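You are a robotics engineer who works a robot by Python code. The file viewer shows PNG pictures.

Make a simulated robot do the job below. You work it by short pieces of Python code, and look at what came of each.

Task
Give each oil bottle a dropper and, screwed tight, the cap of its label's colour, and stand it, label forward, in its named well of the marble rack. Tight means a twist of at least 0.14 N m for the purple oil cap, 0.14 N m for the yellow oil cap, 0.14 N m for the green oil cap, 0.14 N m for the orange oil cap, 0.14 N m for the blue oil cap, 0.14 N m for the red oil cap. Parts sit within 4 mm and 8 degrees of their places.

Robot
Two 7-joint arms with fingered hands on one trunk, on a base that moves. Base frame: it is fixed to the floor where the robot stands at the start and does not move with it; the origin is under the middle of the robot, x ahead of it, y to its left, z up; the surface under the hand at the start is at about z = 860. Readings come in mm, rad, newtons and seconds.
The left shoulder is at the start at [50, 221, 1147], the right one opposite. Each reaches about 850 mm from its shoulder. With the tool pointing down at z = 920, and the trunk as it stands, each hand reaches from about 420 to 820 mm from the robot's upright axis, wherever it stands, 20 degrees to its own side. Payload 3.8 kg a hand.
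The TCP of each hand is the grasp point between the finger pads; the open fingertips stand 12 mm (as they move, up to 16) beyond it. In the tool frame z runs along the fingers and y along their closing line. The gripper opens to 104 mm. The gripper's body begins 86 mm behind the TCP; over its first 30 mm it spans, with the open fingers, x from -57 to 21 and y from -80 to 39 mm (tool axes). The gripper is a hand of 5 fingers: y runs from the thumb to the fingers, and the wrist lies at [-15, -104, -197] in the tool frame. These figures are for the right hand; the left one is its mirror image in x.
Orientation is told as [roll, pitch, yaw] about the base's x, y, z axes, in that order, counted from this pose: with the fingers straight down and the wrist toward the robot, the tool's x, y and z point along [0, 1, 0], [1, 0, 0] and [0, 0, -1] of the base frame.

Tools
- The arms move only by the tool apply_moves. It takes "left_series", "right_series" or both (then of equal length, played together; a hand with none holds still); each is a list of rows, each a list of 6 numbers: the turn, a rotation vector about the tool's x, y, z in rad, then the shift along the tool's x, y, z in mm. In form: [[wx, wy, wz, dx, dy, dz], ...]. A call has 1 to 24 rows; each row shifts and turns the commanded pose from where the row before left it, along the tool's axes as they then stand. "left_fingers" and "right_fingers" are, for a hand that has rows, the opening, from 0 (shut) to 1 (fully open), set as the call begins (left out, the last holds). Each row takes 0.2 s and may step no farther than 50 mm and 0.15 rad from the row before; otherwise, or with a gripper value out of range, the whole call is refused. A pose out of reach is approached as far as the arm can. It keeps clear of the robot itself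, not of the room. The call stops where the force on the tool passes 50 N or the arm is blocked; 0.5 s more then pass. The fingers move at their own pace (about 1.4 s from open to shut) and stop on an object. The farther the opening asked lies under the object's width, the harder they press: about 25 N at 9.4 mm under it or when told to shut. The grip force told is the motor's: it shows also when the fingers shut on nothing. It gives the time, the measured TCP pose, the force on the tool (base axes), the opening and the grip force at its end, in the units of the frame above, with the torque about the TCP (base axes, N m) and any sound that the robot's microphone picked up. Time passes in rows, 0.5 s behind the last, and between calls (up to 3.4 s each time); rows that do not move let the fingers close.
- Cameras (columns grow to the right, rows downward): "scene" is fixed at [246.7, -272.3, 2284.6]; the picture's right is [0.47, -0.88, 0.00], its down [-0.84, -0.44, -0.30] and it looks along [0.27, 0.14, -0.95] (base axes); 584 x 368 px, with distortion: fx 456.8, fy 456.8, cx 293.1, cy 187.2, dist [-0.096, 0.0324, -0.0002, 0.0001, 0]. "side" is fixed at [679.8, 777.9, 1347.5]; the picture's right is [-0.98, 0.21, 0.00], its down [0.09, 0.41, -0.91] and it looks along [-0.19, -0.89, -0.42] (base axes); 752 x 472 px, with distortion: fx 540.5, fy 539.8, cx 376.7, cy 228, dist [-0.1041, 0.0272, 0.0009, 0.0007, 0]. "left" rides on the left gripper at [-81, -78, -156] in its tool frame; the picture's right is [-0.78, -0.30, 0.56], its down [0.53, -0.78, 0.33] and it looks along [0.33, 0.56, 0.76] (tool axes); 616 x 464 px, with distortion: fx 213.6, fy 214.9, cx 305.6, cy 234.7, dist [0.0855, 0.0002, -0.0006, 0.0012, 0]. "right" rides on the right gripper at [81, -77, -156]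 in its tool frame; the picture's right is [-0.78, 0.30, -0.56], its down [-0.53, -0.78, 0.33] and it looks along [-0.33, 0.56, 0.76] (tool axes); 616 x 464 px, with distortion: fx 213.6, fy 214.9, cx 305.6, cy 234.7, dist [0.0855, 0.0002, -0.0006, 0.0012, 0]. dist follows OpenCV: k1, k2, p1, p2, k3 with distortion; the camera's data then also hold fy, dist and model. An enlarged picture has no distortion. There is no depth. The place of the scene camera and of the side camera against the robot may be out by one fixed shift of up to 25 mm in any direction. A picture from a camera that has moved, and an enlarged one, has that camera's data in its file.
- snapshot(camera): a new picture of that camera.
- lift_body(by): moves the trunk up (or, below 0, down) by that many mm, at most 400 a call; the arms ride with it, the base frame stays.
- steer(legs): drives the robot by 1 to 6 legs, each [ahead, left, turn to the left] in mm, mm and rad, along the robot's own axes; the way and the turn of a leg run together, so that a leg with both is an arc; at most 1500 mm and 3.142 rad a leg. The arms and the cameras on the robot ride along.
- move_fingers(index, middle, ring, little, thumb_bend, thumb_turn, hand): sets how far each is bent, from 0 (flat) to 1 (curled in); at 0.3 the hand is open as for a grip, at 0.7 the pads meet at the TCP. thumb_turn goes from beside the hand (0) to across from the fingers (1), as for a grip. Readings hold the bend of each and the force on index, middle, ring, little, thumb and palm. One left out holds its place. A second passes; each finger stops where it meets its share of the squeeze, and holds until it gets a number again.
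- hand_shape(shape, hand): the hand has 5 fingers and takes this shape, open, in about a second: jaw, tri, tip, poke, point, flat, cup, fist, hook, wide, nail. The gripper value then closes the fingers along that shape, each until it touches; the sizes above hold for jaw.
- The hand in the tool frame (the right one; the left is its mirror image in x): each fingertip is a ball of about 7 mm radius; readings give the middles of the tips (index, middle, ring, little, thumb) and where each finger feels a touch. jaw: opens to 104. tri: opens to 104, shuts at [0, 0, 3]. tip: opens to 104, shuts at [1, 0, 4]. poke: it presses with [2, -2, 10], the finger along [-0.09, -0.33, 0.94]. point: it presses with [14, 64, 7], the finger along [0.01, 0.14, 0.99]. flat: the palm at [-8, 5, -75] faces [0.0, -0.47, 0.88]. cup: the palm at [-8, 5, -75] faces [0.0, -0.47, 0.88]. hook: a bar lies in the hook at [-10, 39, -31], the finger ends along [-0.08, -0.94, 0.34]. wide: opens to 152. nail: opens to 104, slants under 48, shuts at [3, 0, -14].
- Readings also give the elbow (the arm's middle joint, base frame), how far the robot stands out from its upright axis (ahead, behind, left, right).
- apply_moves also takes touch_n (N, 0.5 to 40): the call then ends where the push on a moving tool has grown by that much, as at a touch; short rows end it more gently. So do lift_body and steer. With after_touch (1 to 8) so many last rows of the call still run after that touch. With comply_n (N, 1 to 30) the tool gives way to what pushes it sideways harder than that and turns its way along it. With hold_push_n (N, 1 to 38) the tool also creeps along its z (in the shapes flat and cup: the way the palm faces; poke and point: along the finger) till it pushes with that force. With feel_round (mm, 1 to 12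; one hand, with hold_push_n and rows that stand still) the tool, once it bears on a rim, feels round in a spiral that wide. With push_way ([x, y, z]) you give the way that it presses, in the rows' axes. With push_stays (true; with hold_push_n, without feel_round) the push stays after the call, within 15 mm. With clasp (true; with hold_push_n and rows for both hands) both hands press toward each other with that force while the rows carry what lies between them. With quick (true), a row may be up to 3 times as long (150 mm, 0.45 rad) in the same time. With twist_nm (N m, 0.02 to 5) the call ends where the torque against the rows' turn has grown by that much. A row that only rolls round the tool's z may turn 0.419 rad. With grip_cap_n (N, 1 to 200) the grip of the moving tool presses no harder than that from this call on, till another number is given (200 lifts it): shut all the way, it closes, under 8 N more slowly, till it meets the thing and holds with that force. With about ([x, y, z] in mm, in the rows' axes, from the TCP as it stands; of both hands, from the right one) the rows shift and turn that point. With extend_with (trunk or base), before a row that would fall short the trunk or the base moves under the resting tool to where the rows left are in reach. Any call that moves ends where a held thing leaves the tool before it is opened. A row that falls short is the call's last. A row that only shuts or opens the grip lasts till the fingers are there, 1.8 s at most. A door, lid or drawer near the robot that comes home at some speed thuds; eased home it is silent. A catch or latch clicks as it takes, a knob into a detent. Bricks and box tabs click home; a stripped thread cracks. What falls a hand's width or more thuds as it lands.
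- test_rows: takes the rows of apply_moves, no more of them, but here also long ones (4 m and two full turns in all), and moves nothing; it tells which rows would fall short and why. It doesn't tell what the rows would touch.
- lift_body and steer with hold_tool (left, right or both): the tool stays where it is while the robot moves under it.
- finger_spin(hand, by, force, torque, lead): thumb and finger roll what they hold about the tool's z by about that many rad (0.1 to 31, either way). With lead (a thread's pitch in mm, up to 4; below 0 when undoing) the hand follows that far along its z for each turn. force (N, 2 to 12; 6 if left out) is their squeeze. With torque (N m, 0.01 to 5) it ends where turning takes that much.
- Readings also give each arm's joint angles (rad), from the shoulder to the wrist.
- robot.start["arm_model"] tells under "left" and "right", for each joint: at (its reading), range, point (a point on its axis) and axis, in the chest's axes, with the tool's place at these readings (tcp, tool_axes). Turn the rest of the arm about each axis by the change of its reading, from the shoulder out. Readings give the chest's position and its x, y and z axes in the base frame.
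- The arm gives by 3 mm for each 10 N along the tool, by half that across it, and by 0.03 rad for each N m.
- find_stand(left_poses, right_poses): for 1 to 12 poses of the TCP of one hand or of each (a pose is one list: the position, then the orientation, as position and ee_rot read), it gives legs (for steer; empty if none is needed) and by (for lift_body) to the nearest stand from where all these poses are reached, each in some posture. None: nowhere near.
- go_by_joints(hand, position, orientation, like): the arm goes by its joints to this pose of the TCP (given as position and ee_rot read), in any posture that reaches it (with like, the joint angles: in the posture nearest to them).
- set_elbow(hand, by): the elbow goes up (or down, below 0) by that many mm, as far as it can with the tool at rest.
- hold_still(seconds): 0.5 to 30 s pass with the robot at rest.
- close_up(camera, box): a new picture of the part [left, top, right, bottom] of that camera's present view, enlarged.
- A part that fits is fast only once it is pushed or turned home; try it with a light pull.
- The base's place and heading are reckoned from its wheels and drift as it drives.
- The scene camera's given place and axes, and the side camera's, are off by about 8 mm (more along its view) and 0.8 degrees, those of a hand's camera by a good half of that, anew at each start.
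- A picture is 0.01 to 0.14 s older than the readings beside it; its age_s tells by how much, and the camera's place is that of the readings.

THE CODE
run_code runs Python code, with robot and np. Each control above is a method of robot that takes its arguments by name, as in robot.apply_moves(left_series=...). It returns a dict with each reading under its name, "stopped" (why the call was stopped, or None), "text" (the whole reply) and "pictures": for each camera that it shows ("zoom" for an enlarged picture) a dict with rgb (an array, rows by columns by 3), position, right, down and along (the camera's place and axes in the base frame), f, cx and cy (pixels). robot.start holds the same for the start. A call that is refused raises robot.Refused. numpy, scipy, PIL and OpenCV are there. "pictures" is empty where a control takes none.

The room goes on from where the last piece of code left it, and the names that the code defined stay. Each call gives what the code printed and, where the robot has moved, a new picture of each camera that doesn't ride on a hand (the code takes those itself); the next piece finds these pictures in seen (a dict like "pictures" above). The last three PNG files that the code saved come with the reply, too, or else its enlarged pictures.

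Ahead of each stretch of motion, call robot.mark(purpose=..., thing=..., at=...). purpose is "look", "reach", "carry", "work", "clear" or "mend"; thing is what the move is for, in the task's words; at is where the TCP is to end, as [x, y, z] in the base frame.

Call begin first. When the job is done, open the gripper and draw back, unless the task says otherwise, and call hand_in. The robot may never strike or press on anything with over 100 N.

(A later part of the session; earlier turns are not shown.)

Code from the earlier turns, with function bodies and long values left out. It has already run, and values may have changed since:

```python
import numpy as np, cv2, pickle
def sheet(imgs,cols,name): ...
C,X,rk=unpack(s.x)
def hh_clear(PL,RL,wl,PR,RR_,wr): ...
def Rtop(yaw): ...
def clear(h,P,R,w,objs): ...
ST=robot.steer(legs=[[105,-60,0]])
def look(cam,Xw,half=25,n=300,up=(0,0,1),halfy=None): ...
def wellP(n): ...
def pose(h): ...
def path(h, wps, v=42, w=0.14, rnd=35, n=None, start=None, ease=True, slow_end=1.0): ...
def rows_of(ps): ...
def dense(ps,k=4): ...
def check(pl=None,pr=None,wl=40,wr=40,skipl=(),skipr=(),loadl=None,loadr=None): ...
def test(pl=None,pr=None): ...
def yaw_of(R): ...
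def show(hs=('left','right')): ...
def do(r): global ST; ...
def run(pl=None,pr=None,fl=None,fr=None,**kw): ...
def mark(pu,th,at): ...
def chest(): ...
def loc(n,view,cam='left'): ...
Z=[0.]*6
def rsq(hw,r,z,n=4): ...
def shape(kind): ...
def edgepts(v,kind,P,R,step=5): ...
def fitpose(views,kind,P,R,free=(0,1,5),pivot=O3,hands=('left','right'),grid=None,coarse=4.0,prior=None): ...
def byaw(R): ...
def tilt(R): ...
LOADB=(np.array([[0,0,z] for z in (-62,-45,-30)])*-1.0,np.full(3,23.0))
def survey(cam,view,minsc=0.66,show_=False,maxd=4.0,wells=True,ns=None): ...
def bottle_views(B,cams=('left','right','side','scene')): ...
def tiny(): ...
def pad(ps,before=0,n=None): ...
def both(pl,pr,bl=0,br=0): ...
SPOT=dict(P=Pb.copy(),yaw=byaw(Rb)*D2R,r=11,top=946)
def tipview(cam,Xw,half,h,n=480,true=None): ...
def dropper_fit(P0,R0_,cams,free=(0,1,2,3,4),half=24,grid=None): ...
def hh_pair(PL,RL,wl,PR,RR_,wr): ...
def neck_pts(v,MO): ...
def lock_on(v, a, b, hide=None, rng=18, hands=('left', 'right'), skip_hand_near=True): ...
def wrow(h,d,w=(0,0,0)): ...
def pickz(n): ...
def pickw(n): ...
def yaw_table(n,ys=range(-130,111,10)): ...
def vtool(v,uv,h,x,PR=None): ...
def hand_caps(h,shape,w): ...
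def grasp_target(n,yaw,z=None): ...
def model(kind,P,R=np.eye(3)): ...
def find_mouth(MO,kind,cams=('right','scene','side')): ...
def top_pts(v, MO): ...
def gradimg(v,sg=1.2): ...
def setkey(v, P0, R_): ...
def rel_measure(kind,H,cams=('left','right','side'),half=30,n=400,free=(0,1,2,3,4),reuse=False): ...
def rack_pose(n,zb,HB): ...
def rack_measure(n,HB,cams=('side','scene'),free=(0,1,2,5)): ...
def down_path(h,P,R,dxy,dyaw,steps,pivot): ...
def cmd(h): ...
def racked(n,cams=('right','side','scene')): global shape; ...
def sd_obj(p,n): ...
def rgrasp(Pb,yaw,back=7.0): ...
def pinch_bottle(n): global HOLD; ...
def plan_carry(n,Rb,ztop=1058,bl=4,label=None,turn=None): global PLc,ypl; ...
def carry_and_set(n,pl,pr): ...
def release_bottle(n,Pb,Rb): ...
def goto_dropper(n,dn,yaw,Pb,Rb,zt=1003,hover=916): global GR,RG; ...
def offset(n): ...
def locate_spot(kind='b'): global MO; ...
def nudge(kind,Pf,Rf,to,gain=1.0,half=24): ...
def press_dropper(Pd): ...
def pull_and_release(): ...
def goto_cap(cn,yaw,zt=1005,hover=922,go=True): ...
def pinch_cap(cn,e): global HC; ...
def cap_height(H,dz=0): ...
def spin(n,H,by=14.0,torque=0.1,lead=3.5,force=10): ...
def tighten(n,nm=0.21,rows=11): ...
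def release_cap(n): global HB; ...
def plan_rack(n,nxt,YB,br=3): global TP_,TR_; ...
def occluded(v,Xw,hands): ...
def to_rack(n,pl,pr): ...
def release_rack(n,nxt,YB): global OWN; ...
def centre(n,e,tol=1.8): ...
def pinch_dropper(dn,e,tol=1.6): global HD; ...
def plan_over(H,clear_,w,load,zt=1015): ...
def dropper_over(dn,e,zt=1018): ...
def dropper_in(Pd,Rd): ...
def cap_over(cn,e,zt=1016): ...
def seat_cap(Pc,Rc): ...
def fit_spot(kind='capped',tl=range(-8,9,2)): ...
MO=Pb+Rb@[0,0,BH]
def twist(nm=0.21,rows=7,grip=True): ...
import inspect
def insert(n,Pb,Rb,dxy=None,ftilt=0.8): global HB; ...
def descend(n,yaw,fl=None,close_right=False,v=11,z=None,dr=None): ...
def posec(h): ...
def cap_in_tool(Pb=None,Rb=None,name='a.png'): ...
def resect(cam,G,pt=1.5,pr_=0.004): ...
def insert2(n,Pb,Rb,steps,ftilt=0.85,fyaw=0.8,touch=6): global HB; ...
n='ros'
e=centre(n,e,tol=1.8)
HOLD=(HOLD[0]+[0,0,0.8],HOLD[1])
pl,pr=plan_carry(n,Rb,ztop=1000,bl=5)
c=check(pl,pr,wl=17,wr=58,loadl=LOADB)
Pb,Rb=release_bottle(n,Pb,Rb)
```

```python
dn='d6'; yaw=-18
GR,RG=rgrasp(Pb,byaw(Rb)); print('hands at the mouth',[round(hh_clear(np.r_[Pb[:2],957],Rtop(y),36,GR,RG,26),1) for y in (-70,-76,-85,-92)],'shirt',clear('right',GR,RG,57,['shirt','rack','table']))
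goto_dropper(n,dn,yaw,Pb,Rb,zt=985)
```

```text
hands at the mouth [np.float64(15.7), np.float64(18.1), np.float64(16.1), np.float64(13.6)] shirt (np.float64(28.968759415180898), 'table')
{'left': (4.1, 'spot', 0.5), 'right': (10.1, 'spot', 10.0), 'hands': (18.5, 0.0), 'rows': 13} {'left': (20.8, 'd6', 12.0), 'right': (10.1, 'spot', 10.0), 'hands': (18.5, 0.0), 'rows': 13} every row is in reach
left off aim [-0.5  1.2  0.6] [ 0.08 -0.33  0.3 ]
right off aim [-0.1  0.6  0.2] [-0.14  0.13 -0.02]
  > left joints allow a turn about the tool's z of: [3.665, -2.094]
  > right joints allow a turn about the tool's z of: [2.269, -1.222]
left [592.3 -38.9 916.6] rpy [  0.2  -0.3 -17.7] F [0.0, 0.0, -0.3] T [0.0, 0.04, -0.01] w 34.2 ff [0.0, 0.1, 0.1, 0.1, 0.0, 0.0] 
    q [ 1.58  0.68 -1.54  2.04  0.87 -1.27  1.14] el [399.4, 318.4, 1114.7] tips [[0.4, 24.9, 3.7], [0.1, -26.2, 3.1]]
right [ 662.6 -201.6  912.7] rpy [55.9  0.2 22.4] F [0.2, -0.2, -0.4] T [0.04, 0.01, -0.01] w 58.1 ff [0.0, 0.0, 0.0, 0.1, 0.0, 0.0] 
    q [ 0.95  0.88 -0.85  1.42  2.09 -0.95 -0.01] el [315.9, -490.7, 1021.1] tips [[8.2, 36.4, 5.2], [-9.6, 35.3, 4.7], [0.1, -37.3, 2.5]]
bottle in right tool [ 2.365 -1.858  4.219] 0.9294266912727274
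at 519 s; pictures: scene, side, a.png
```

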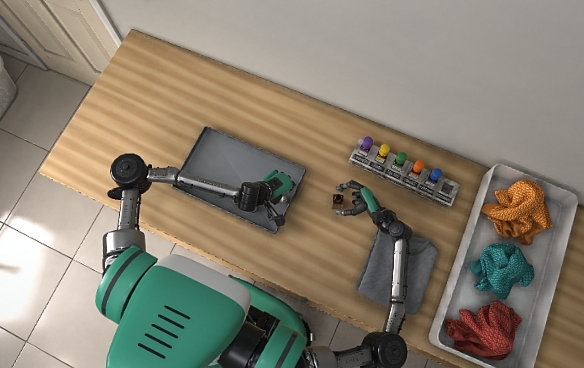

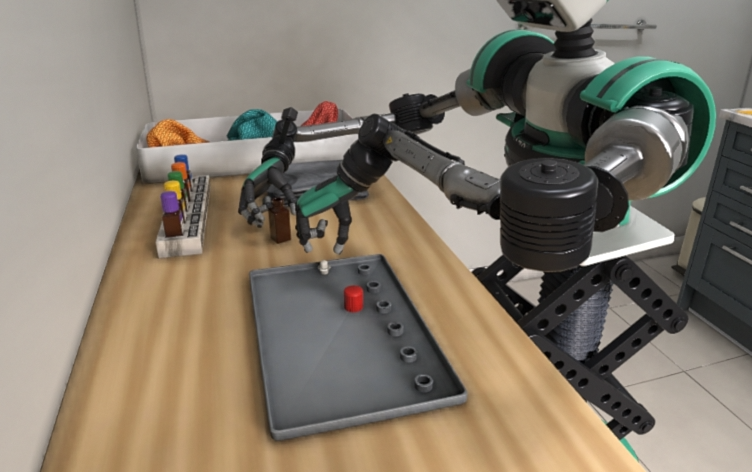

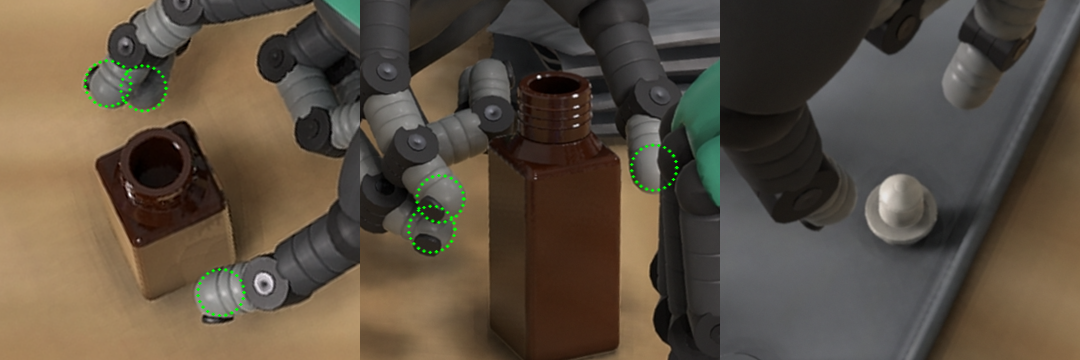

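```python
Pb2,Rb2,sc,ims=fitpose(bottle_views(Pb,('right',)),'bottle',np.r_[Pb[:2],860.3],Rb,free=(0,1,5),pivot=np.array([0,0,40.])); PR,RR_=posec('right')
f_=RR_[:,2]*[1,1,0]; f_/=np.linalg.norm(f_); back=(Pb2-PR)@f_; print('in tool by camera',RR_.T@(Pb2+[0,0,52]-PR),'back',back)
SPOT.update(P=Pb2.copy())
dr=-(7.0-back)*f_ if abs(7.0-back)>1.5 else None
e=descend(dn,yaw,fl=0.27,close_right=True,dr=dr)
sheet([look('left',X[dn]-[0,0,6],30,400)['rgb'],tipview('side',X[dn]-[0,0,6],30,'left',400),look('right',SPOT['P']+[0,0,55],55,400)['rgb']],3,'a.png')
```

```text
in tool by camera [ 3.858 -1.136  3.684] back 5.2154087630612525
left [('c_ros', [-1.3, -2.0]), ('d6', [-1.3, -0.9]), ('r5', [-1.1, -1.6]), ('r6', [-1.1, -1.1])] left out []
true tool - by camera: [0.88 0.64 0.97] - read [ 0.92 -1.05 -0.5 ] - cmd [ 1.02  0.44 -0.4 ] [ 0.12  0.02 -0.02] rms 0.13
{'left': (15.4, 'table', 5.0), 'hands': (125.6, 5.0), 'rows': 6}
left off aim [ 0.  -1.6 -0.2] [-0.04  0.07  0.3 ]
  > left joints allow a turn about the tool's z of: [3.665, -2.094]
  > right joints allow a turn about the tool's z of: [2.269, -1.047]
left [592.2 -42.  887.3] rpy [ -0.1   0.1 -17.7] F [-0.2, -1.0, -0.4] T [0.03, 0.01, 0.0] w 30.4 ff [0.0, 0.0, 0.1, 0.0, 0.0, 0.0] 
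    q [ 1.56  0.67 -1.59  2.03  0.83 -1.23  1.17] el [401.1, 317.2, 1107.4] tips [[-1.8, 21.2, 3.4], [-0.8, -21.9, 3.1]]
right [ 661.7 -204.8  911. ] rpy [55.9  0.2 22.4] F [-0.2, 0.3, -0.8] T [-0.01, 0.05, -0.02] w 26.0 ff [6.4, 5.9, 0.0, 0.0, 12.6, 0.0] 
    q [ 0.95  0.89 -0.84  1.42  2.09 -0.96 -0.01] el [314.3, -494.2, 1019.9] tips [[8.8, 18.6, 4.1], [-9.1, 19.1, 3.4], [-0.8, -23.4, 2.6]]
left [('c_ros', [-0.3, 0.4]), ('d6', [-0.3, 0.4]), ('r5', [-0.5, 0.5]), ('r6', [-0.5, 0.6])] left out []
true tool - by camera: [ 0.54 -0.36 -0.18] - read [0.6  0.34 0.57] - cmd [ 0.14 -1.7   0.48] [ 0.05 -0.02  0.05] rms 0.08
still to go (tool axes) [ 1.7 -0.5  0.6]
at 520 s; pictures: scene, side, a.png
```

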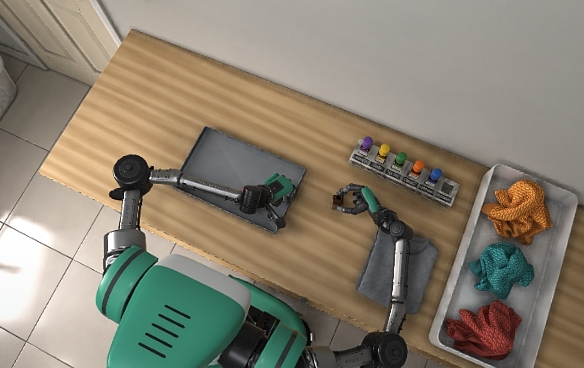

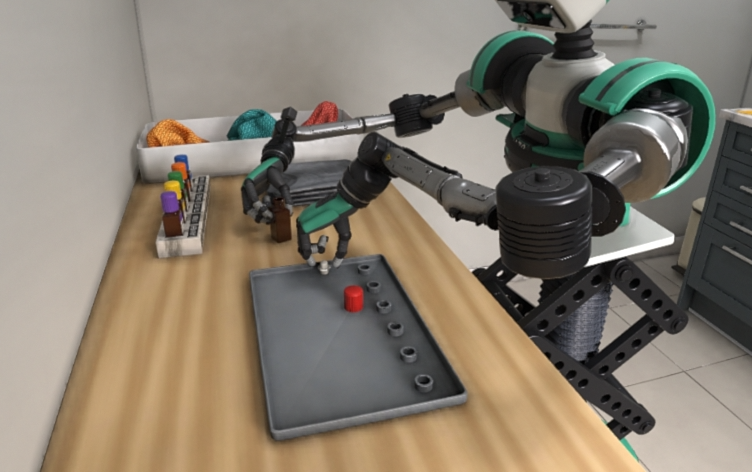

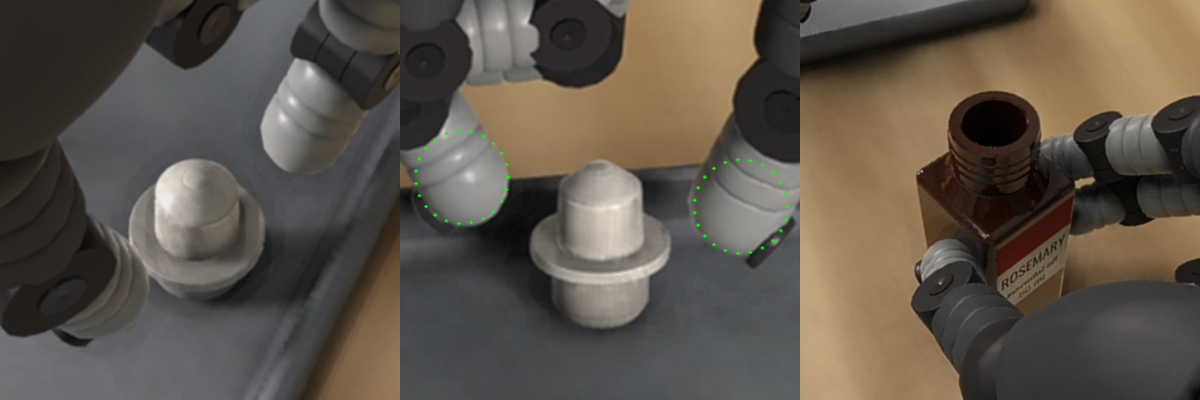

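```python
PSI=-76
Pd,Rd=dropper_over(dn,np.array([2.7,-0.5,0.6]),zt=1008)
```

```text
left [('c_ros', [-0.5, -1.6]), ('d6', [-0.6, -1.4]), ('r5', [-0.5, -1.4]), ('r6', [-0.6, -1.3])] left out []
true tool - by camera: [0.49 1.28 0.27] - read [ 1.26 -1.07  0.53] - cmd [-0.09 -1.79  0.48] [ 0.02 -0.02  0.06] rms 0.06
still to go (tool axes) [-0.   0.   0.2]
  > left joints allow a turn about the tool's z of: [3.665, -2.094]
left [592.  -38.7 886.8] rpy [ -0.2   0.1 -17.8] F [-0.4, -0.5, 0.1] T [0.01, -0.01, -0.05] w 10.1 ff [4.5, 0.0, 0.0, 0.0, 4.4, 0.1] 
    q [ 1.56  0.68 -1.59  2.03  0.83 -1.22  1.17] el [400.3, 319.8, 1106.8] tips [[-2.2, 9.2, 4.1], [-0.1, -12.8, 3.0]]
[-1.689 -0.98   0.   ] 0.6869574796842615
[-2.482 -1.065 20.403]
[('right', np.float64(0.82), array([ 657.9, -197.3,  946.5])), ('scene', np.float64(0.69), array([ 657.1, -196.5,  946.5])), ('side', np.float64(0.69), array([ 656.9, -197.1,  946.5]))]
mouth [ 657.105 -196.457  946.5  ]
{'left': (14.9, 'table', 0.0), 'left load': (91.2, 'c_ros', 1.0), 'hands': (28.4, 12.0), 'rows': 13} every row is in reach
left off aim [-1.3 -0.2 -0.4] [ 0.14 -0.08 -0.2 ]
  > left joints allow a turn about the tool's z of: [0.524, -2.094]
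left [ 658.5 -197.1  972. ] rpy [  0.1   0.1 -76.2] F [0.0, 0.0, 0.0] T [0.04, -0.05, -0.03] w 9.9 ff [6.2, 0.0, 0.0, 0.0, 5.9, 0.0] 
    q [ 1.61  0.11 -1.34  1.14  1.6  -1.12 -0.36] el [446.3, 164.2, 1122.4] tips [[-2.2, 9.2, 4.1], [-0.4, -11.5, 2.3]]
left [-0.6 -0.1]; right [1.2 0.3]; side [ 0.  -0.2]; 
 dropper foot - mouth [0.3 0.9 5. ] tilt [ 1.2 -1.1] sc 0.69 vs read [ 1.5  1.1 -0.1]
at 525 s; pictures: scene, side, b.png, a.png
```

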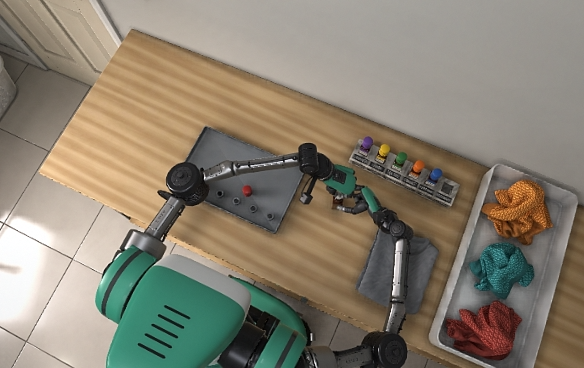

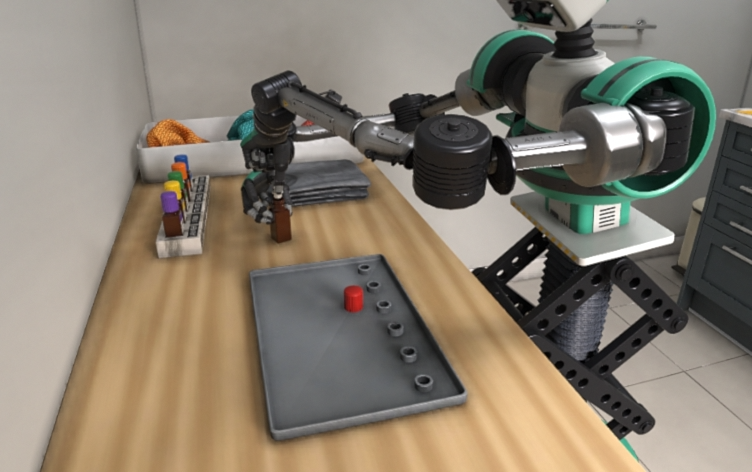

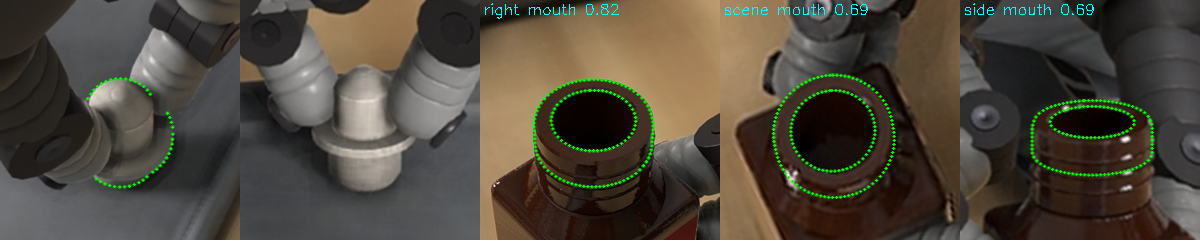

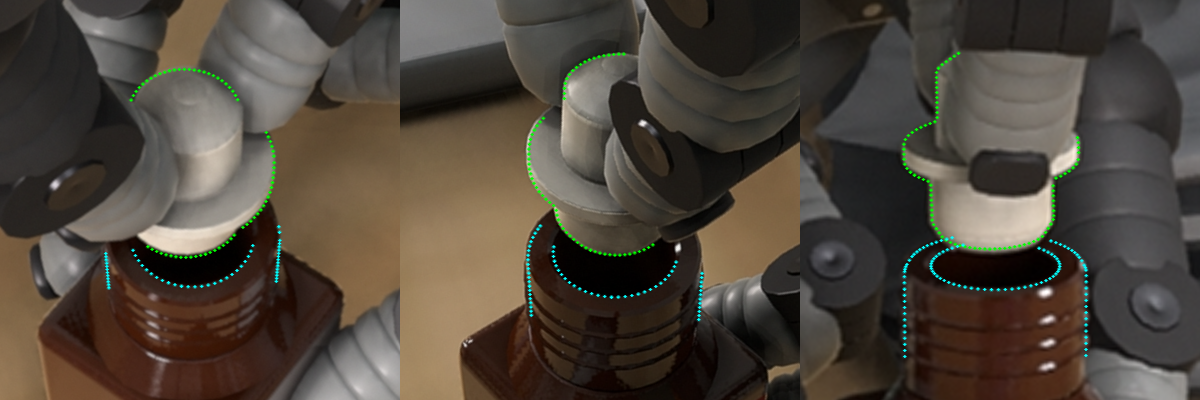

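```python
PL,RL_=pose('left'); e_=Pd-MO; mark('work','dropper',PL-[0,0,e_[2]+9])
run([wrow('left',[-e_[0]*0.9,-e_[1]*0.9,-1.5])]+[[0,0,0,0,0,2.0]]*9,touch_n=4,grip_cap_n=12); show(); print('moved',pose('left')[0]-PL,'expected',-(e_[2]+9.1))
sheet([look(c,MO+[0,0,3],22,400)['rgb'] for c in ('left','right','side')],3,'a.png'); print('snap' in ST['text'])
```

```text
STOPPED: stopped in row 9 (left hand): the force on the tool changed by as much as was asked; the commanded pose now lies on the row's line, as far along as the tool got
  > left joints allow a turn about the tool's z of: [0.524, -2.094]
  > heard: snap
  > stopped in row 9 (left hand): the force on the tool changed by as much as was asked; the commanded pose now lies on the row's line, as far along as the tool got
left [ 659.3 -199.5  959.5] rpy [  0.1   0.1 -76.1] F [0.0, 0.4, -0.2] T [0.01, -0.02, 0.0] w 7.9 ff [10.6, 0.0, 0.0, 0.0, 10.8, 0.0] 
    q [ 1.59  0.11 -1.34  1.14  1.58 -1.1  -0.36] el [445.8, 161.2, 1117.5] tips [[-2.3, 9.0, 4.0], [0.8, -13.0, 3.1]]
right [ 661.8 -204.9  910.9] rpy [56.   0.1 22.4] F [1.3, -0.3, -0.6] T [0.02, 0.02, -0.04] w 22.8 ff [10.5, 9.8, 0.1, 0.1, 20.5, 0.0] 
    q [ 0.95  0.88 -0.85  1.41  2.09 -0.96 -0.01] el [313.5, -489.0, 1021.9] tips [[8.8, 18.6, 4.1], [-8.2, 17.8, 4.0], [-0.8, -23.4, 2.6]]
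moved [  0.8  -2.4 -12.5] expected -14.056739820131702
True
at 528 s; pictures: scene, side, a.png
```

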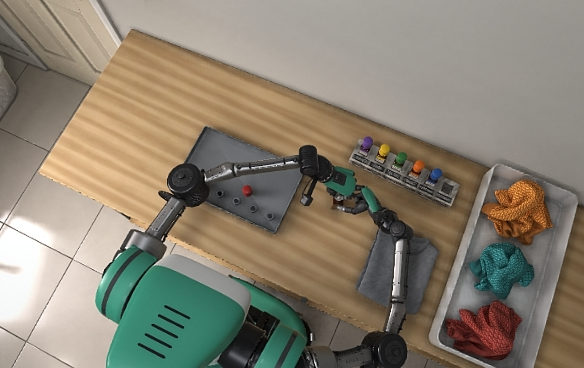

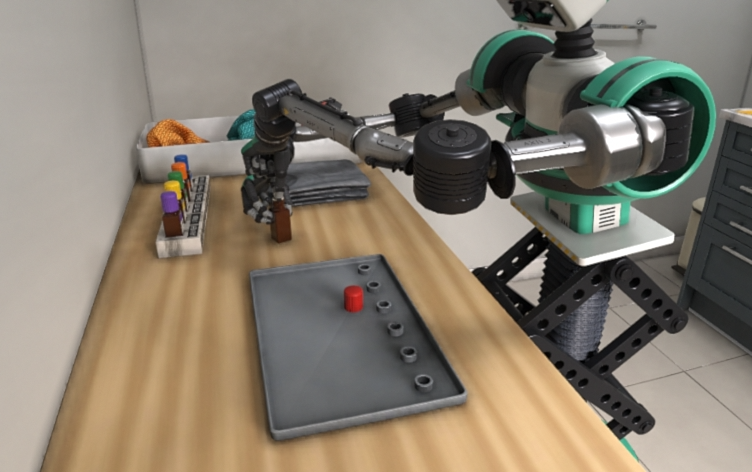

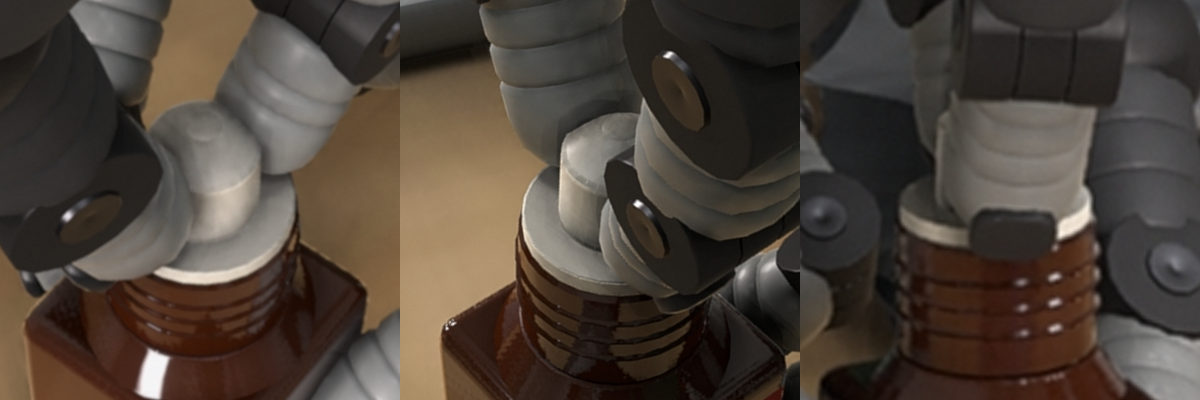

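```python
pull_and_release()
cn='c_ros'; yaw=-74
goto_cap(cn,yaw,zt=985)
sheet([look('left',X[cn],45,360)['rgb'],look('right',MO,22,360)['rgb'],look('scene',MO,22,360,up=(1,0,0))['rgb']],3,'a.png')
```

```text
pull: stopped in row 4 (left hand): the force on the tool changed by as much as was asked; the commanded pose now lies on the row's line, as far along as the tool got [0.  1.  0.3] [0.4, 1.6, 0.2]
{'left': (17.6, 'c_ros', 11.0), 'hands': (19.3, 0.0), 'rows': 12} every row is in reach
left off aim [1.4 2.  1.1] [ 0.13  0.39 -0.31]
  > left joints allow a turn about the tool's z of: [2.793, -3.491]
left [562.7  76.7 923.1] rpy [ -0.3   0.2 -74.3] F [-0.6, 0.3, -0.6] T [0.01, -0.01, -0.01] w 42.8 ff [0.1, 0.1, 0.0, 0.1, 0.0, 0.0] 
    q [ 1.34  1.08 -1.22  1.96  1.72 -1.08 -0.51] el [312.2, 406.2, 1096.9] tips [[0.2, 29.2, 4.1], [0.1, -28.8, 2.9]]
at 533 s; pictures: scene, side, a.png
```

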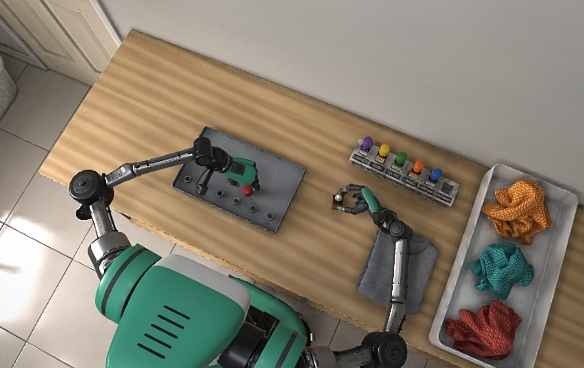

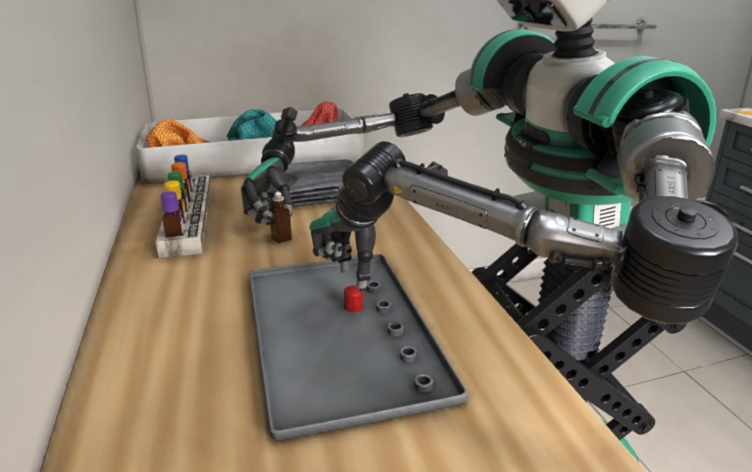

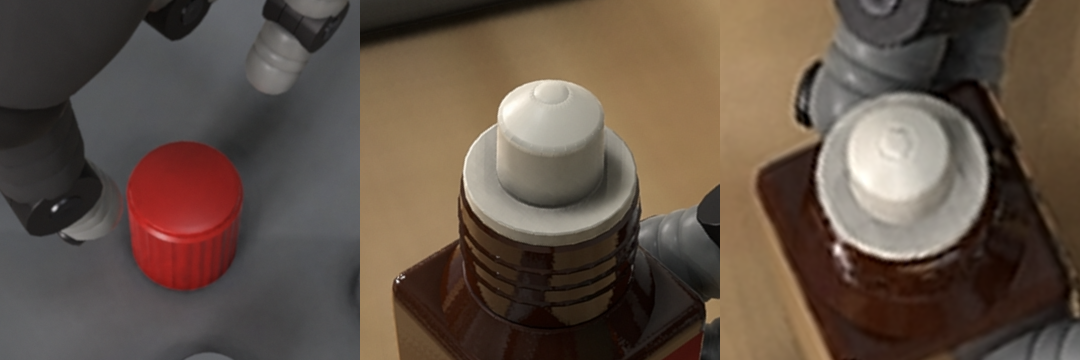

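```python
e=descend(cn,yaw)
sheet([look('left',X[cn],35,360)['rgb'],tipview('side',X[cn],35,'left',360)],2,'a.png')
```

```text
left [('c_ros', [-1.6, -0.3]), ('r3', [-1.5, -0.9]), ('r4', [-1.5, -0.4]), ('r5', [-1.5, -0.1]), ('r6', [-1.5, 0.3])] left out []
true tool - by camera: [1.17 0.64 1.11] - read [-1.27 -2.43  0.62] - cmd [-0.02 -0.89  0.82] [-0.02 -0.   -0.02] rms 0.09
{'left': (18.4, 'table', 6.0), 'hands': (236.1, 6.0), 'rows': 7}
left off aim [ 2.1  0.7 -0.5] [-0.06 -0.2   0.2 ]
  > left joints allow a turn about the tool's z of: [2.793, -2.967]
left [563.4  75.9 890. ] rpy [  0.2  -0.1 -73.8] F [0.5, 0.0, 0.7] T [0.01, -0.02, -0.03] w 42.8 ff [0.0, 0.0, 0.1, 0.1, 0.1, 0.0] 
    q [ 1.27  1.08 -1.24  1.96  1.67 -1.01 -0.53] el [308.2, 405.7, 1087.2] tips [[0.2, 29.2, 4.1], [0.1, -28.8, 2.9]]
left [('c_ros', [1.6, 1.2]), ('r3', [1.8, 0.8]), ('r4', [1.7, 1.1]), ('r5', [1.9, 1.4]), ('r6', [2.0, 1.6])] left out []
true tool - by camera: [-2.05 -1.03  0.67] - read [-2.   -1.31  1.17] - cmd [-0.25 -0.5   0.77] [-0.    0.03 -0.08] rms 0.05
still to go (tool axes) [ 0.2 -0.1  0.2]
at 535 s; pictures: scene, side, a.png
```

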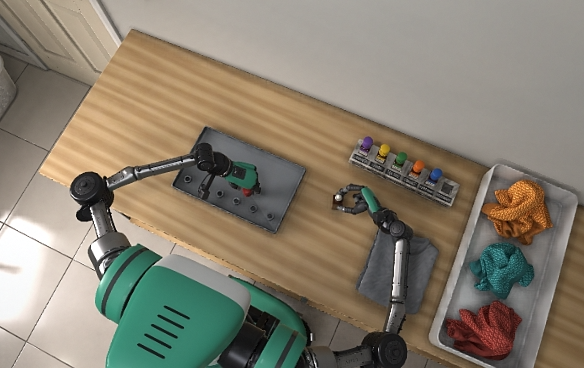

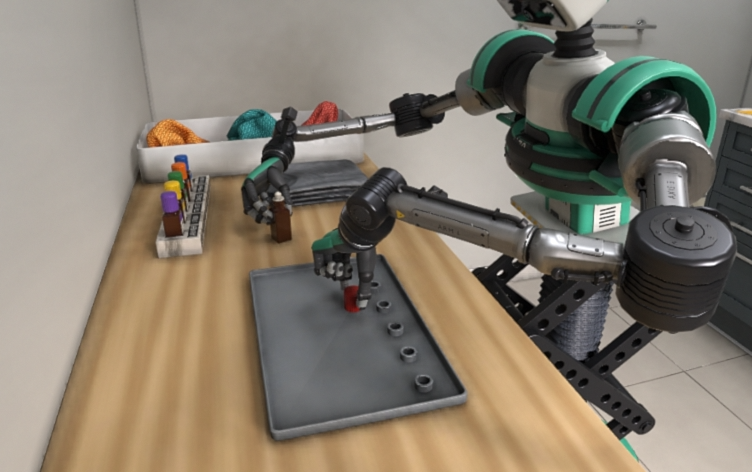

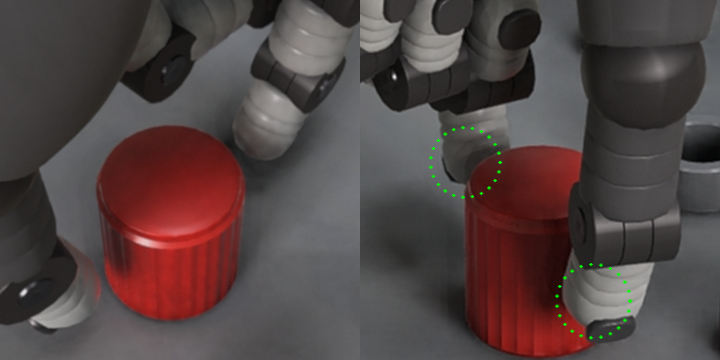

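```python
exec(inspect.getsource(pinch_cap).replace("PL,RL_=pose('left'); HC=","PL,RL_=posec('left'); HC="))
PSI=-74
Pc,Rc=cap_over(cn,e,zt=1012)
```

```text
> left joints allow a turn about the tool's z of: [2.793, -2.967]
left [563.2  75.7 890.3] rpy [  0.3  -0.1 -73.8] F [-0.4, -0.2, 0.4] T [-0.01, -0.02, 0.03] w 25.8 ff [8.3, 0.0, 0.0, 0.1, 8.4, 0.1] 
    q [ 1.27  1.08 -1.24  1.96  1.67 -1.01 -0.53] el [308.2, 405.7, 1087.2] tips [[-1.3, 18.9, 4.2], [-0.1, -19.7, 2.6]]
[1.541 0.629 0.   ] 0.6809931767012499
[-0.806 -1.073 24.388]
[('right', np.float64(0.84), array([ 658. , -197.1,  946.5])), ('scene', np.float64(0.91), array([ 657.3, -196.8,  946.5])), ('side', np.float64(0.9), array([ 657.1, -197.7,  946.5]))]
mouth [ 657.339 -196.757  946.5  ]
{'left': (18.3, 'table', 0.0), 'left load': (140.8, 'shirt', 12.0), 'hands': (35.1, 12.0), 'rows': 13} every row is in reach
left off aim [ 0.7 -0.4 -1. ] [0.16 0.28 0.2 ]
  > left joints allow a turn about the tool's z of: [0.524, -2.094]
left [ 659.1 -198.   987.9] rpy [ -0.2   0.2 -73.8] F [0.9, -0.5, -0.9] T [0.0, -0.02, -0.06] w 25.8 ff [8.2, 0.1, 0.0, 0.1, 8.2, 0.0] 
    q [ 1.62  0.11 -1.31  1.15  1.57 -1.15 -0.3 ] el [449.4, 165.7, 1128.1] tips [[-1.3, 18.9, 4.2], [-0.5, -19.6, 1.9]]
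left [ 0.7 -0.3]; right [1.2 0.3]; side [ 0.4 -0.3]; 
 cap foot - mouth [ 0.3 -0.2 17.1] tilt [-0.2 -0.2] sc 0.6 vs read [-0.2  0.1  0.1]
at 539 s; pictures: scene, side, b.png, a.png
```

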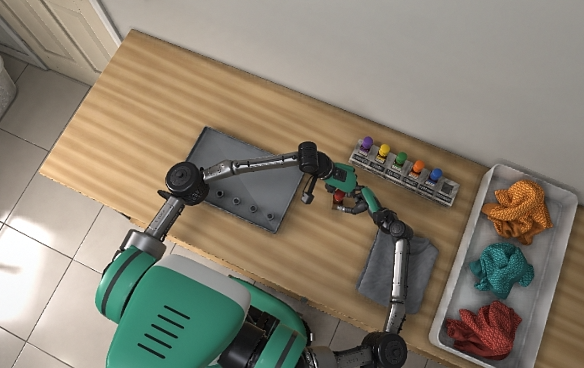

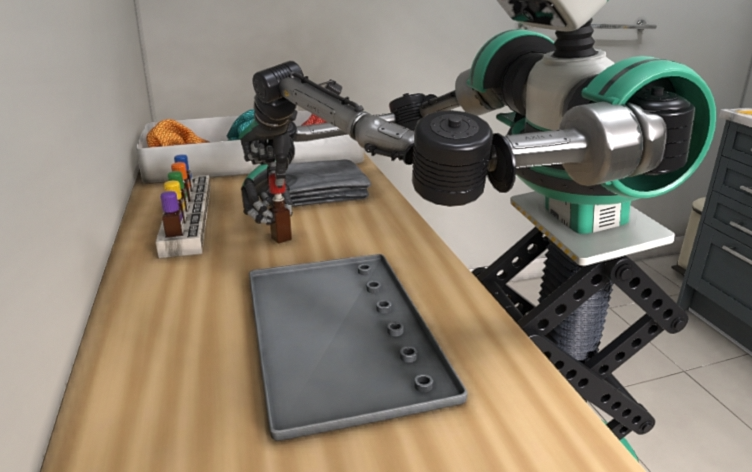

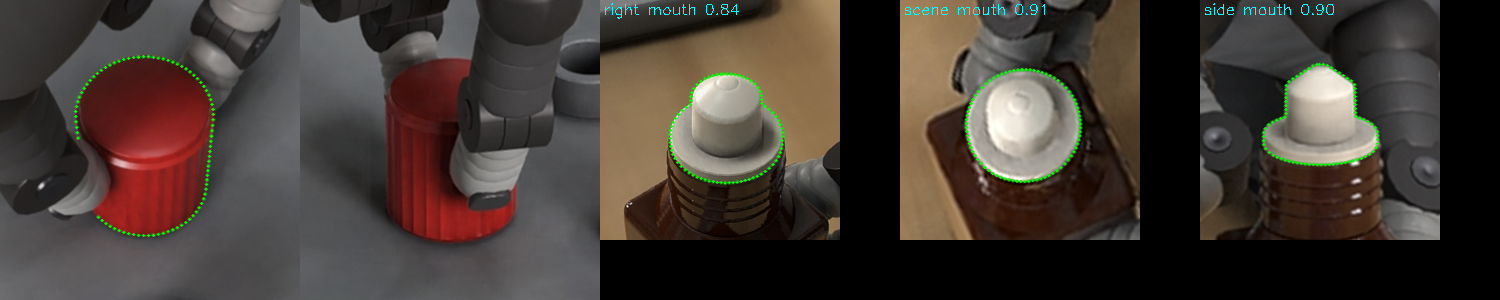

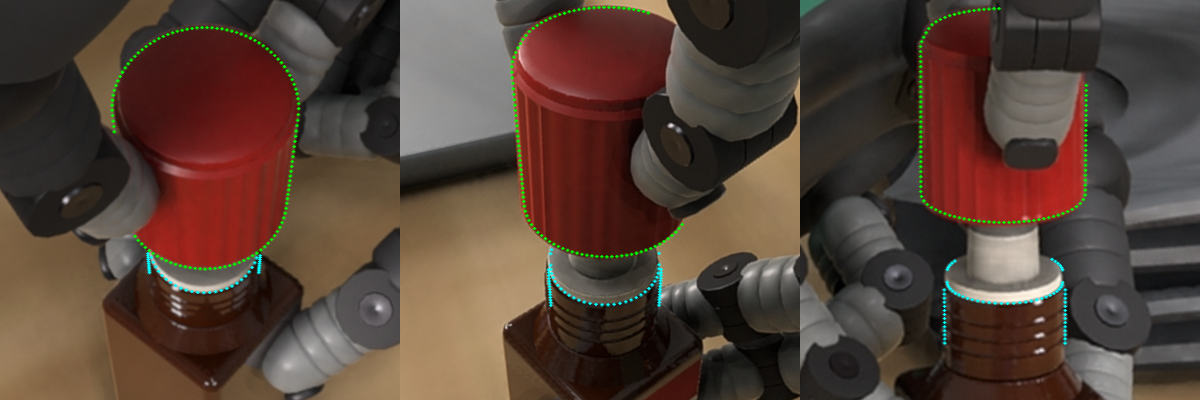

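```python
exec(inspect.getsource(seat_cap).replace("-0.3*c[:2]",""))
H=seat_cap(Pc,Rc); P1=cap_height(H)
```

```text
cmd - read [-0.8  0.5  0.6] [-0.3  0.2]
STOPPED: stopped in row 10 (left hand): the force on the tool changed by as much as was asked; the commanded pose now lies on the row's line, as far along as the tool got
  > left joints allow a turn about the tool's z of: [0.698, -2.094]
  > stopped in row 10 (left hand): the force on the tool changed by as much as was asked; the commanded pose now lies on the row's line, as far along as the tool got
left [ 657.6 -198.1  966.8] rpy [ -0.2   0.2 -73.8] F [-0.8, -0.6, 0.9] T [0.0, -0.01, 0.0] w 25.3 ff [8.1, 0.0, 0.0, 0.0, 8.4, 0.1] 
    q [ 1.6   0.12 -1.34  1.17  1.56 -1.1  -0.3 ] el [446.8, 169.3, 1116.0] tips [[-1.3, 18.9, 4.2], [-0.5, -20.0, 3.0]]
moved [ -1.5  -0.1 -21.1] foot over mouth -3.9834296443134463
cap foot - mouth [-1.  -0.9 -4.7] [-0.2  5.8] 0.6
at 542 s; pictures: scene, side, a.png
```

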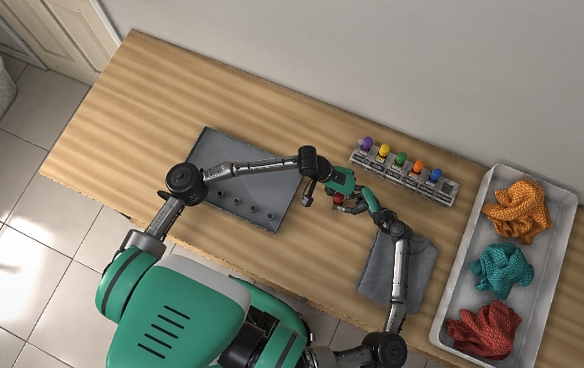

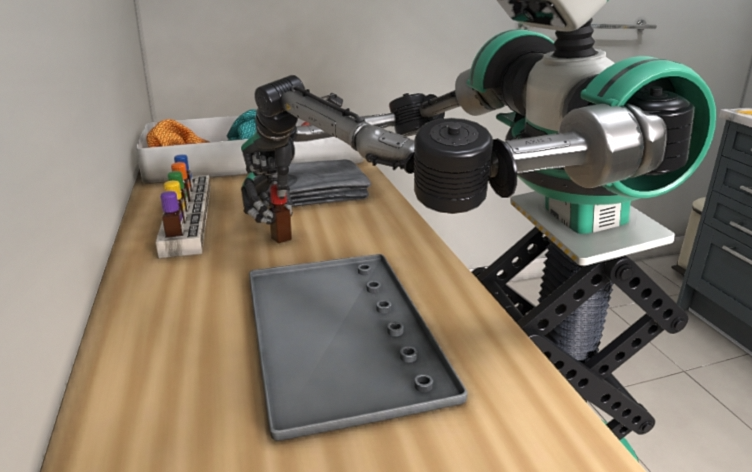

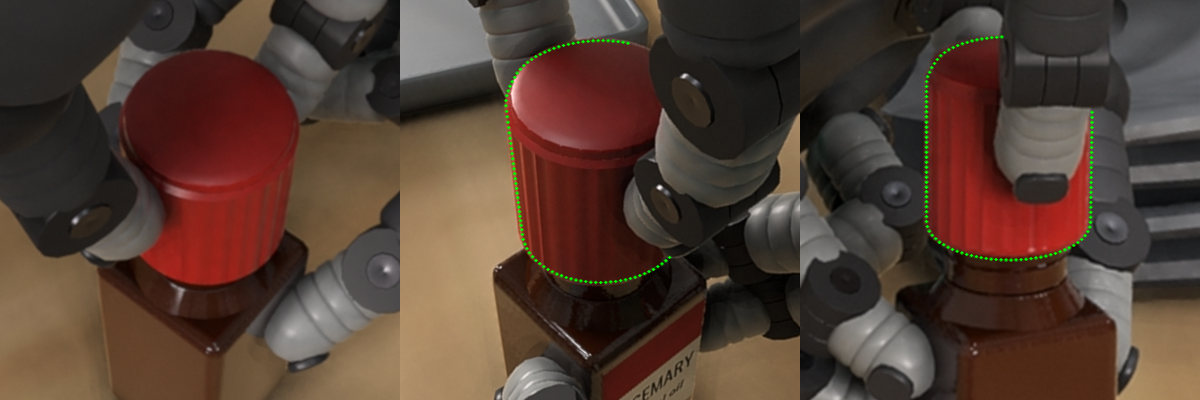

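```python
C0=np.r_[MO[:2],MO[2]-4.8]
V=[look(c,MO+[0,0,6],30,440) for c in ('left','right','side')]
for v in V: setkey(v,C0,np.eye(3))
for v in V:
    # each view alone: shift and tilt as seen in that picture
    Pq,Rq,sc,_=fitpose([v],'cap',C0,np.eye(3),free=(0,1,2),pivot=np.array([0,0,18.]),grid=[[-2,0,2]]*3,coarse=3)
    Pq2,Rq2,sc2,im=fitpose([v],'cap',Pq,np.eye(3),free=(0,1,2,3,4),pivot=np.array([0,0,18.]),coarse=2)
    print(v['cam'],'level fit',round(sc,3),'free tilt',tilt(Rq2),round(sc2,3)); v['im']=_[0]
sheet([v['im'] for v in V],3,'a.png')
```

```text
left level fit 0.577 free tilt [ 2.5 -3.1] 0.629
right level fit 0.639 free tilt [-0.1  2.6] 0.649
side level fit 0.528 free tilt [-0.4  7.9] 0.606
at 542 s; pictures: a.png
```

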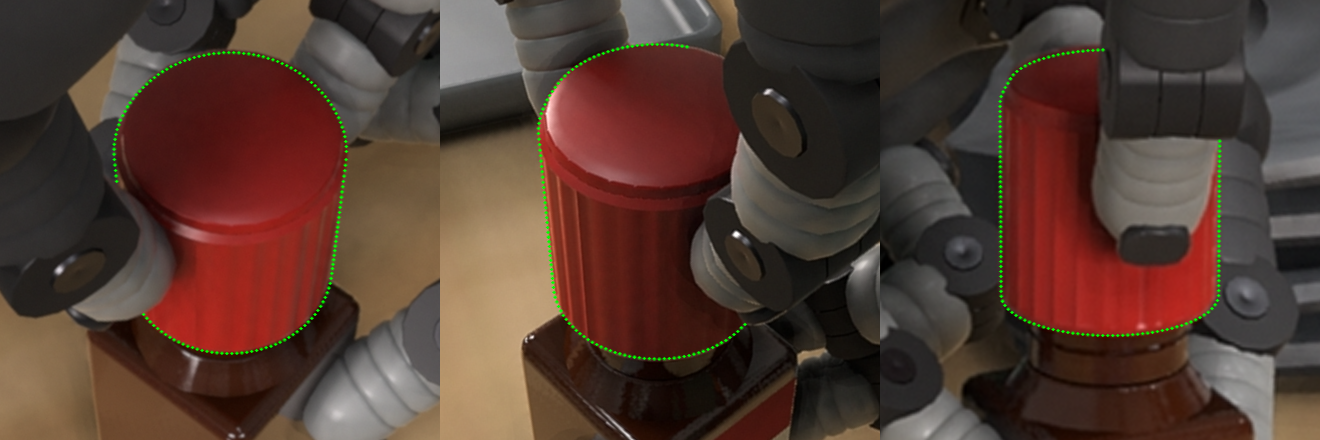

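```python
P1=spin(n,H,lead=3.8)
o=cap_in_tool(name='b.png'); print(cmd('left')[0],posec('left')[0])
```

```text
STOPPED: the twist at the wrist rose to the torque asked for
  > fingers rolled: 11.327
  > strokes: 16
  > stopped: the twist at the wrist rose to the torque asked for
left [ 657.9 -198.1  957.4] rpy [ -0.1   0.2 -73.8] F [0.2, 0.1, 0.1] T [0.0, -0.01, 0.03] w 30.6 ff [0.0, 0.0, 0.1, 0.1, 0.1, 0.0] 
    q [ 1.58  0.12 -1.34  1.17  1.55 -1.09 -0.3 ] el [448.7, 169.4, 1113.6] tips [[-7.8, 21.7, 4.0], [5.8, -22.4, 3.3]]
right [ 663.  -205.7  913.4] rpy [55.9  0.1 22.4] F [0.6, -0.4, -0.1] T [0.0, 0.07, 0.0] w 22.5 ff [10.0, 10.2, 0.0, 0.0, 20.3, 0.1] 
    q [ 0.95  0.88 -0.85  1.42  2.09 -0.96 -0.01] el [313.5, -489.0, 1021.9] tips [[8.1, 17.9, 4.3], [-8.4, 18.1, 4.7], [-1.4, -22.9, 2.6]]
[ 0.3  0.  -9.4] 32.200000000000045
cap foot - mouth [ -0.7  -0.9 -12.2] [1.4 5. ] 0.57
cap in tool: bottle fit [ 1.  -0.4  3.6] cap fit [ 0.8 -0.5  3.6] free depth [ 0.  -1.3  2.1]
[ 657.738 -197.29   958.238] [ 657.234 -199.106  958.73 ]
at 574 s; pictures: scene, side, a.png, b.png
```

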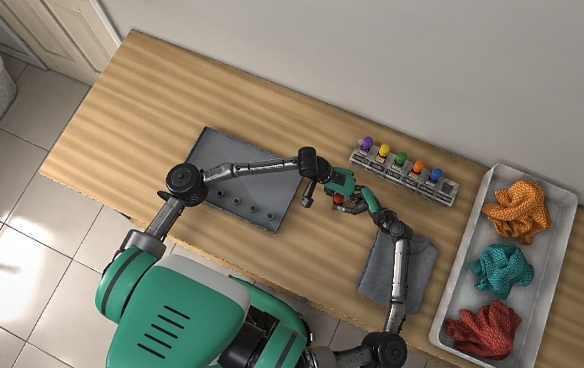

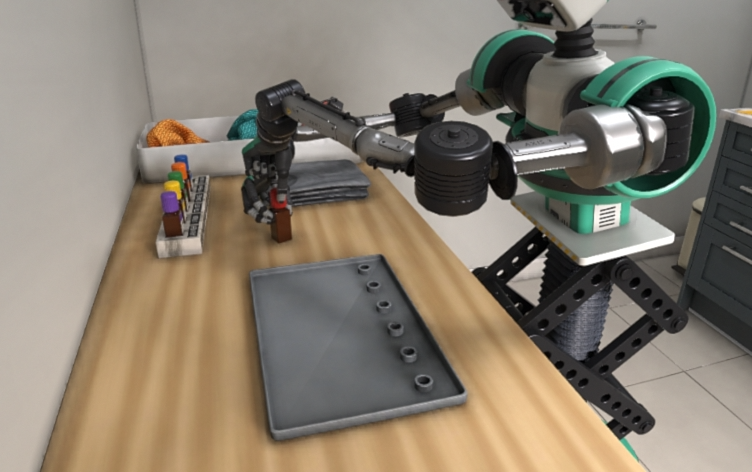

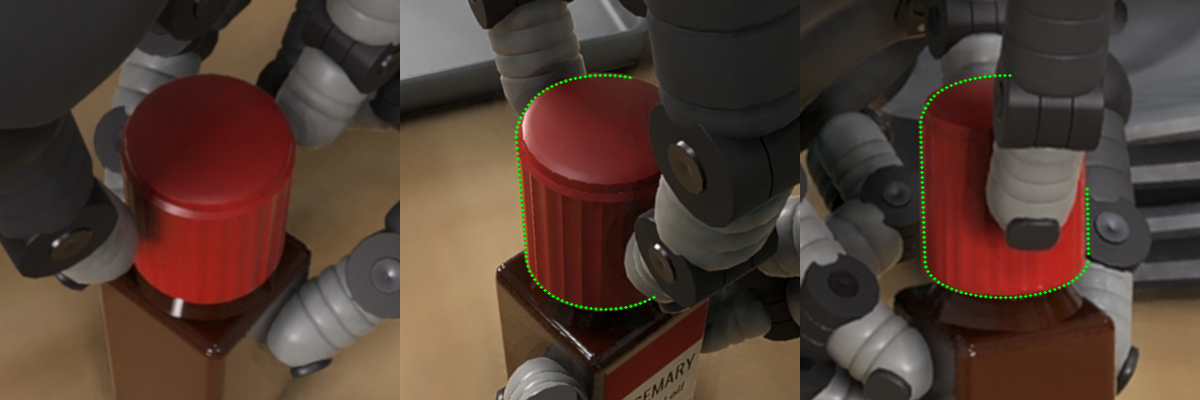

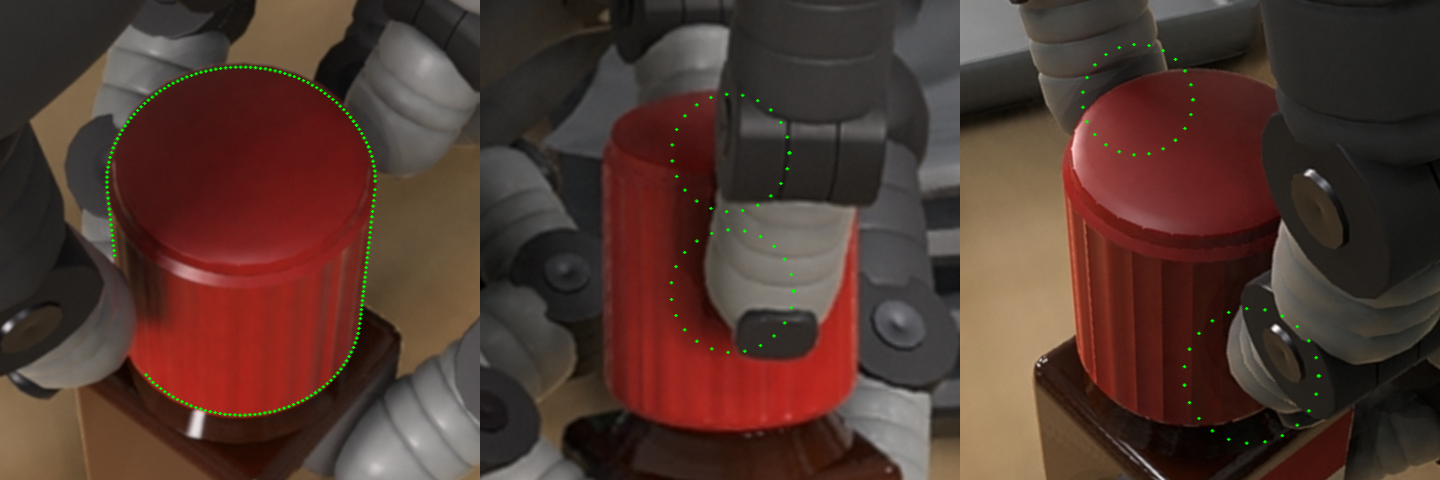

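```python
mark('work','red oil cap',pose('left')[0]+[1,0,0])
run([[0,0,0,0.8,0,0.4],Z],fl=0.35); show(['left'])
o=cap_in_tool()
```

```text
> left joints allow a turn about the tool's z of: [0.698, -2.094]
left [ 659.1 -199.2  958.2] rpy [ -0.2   0.2 -73.8] F [-0.4, -0.2, 0.1] T [0.01, -0.01, -0.01] w 35.2 ff [0.0, 0.1, 0.0, 0.1, 0.0, 0.0] 
    q [ 1.58  0.12 -1.34  1.16  1.55 -1.09 -0.31] el [448.8, 165.4, 1114.0] tips [[0.1, 24.8, 3.6], [-0.2, -25.3, 2.9]]
cap in tool: bottle fit [-0.2 -1.   1.9] cap fit [-0.3 -1.1  1.9] free depth [-0.7 -1.4  1.2]
at 575 s; pictures: scene, side, a.png
```

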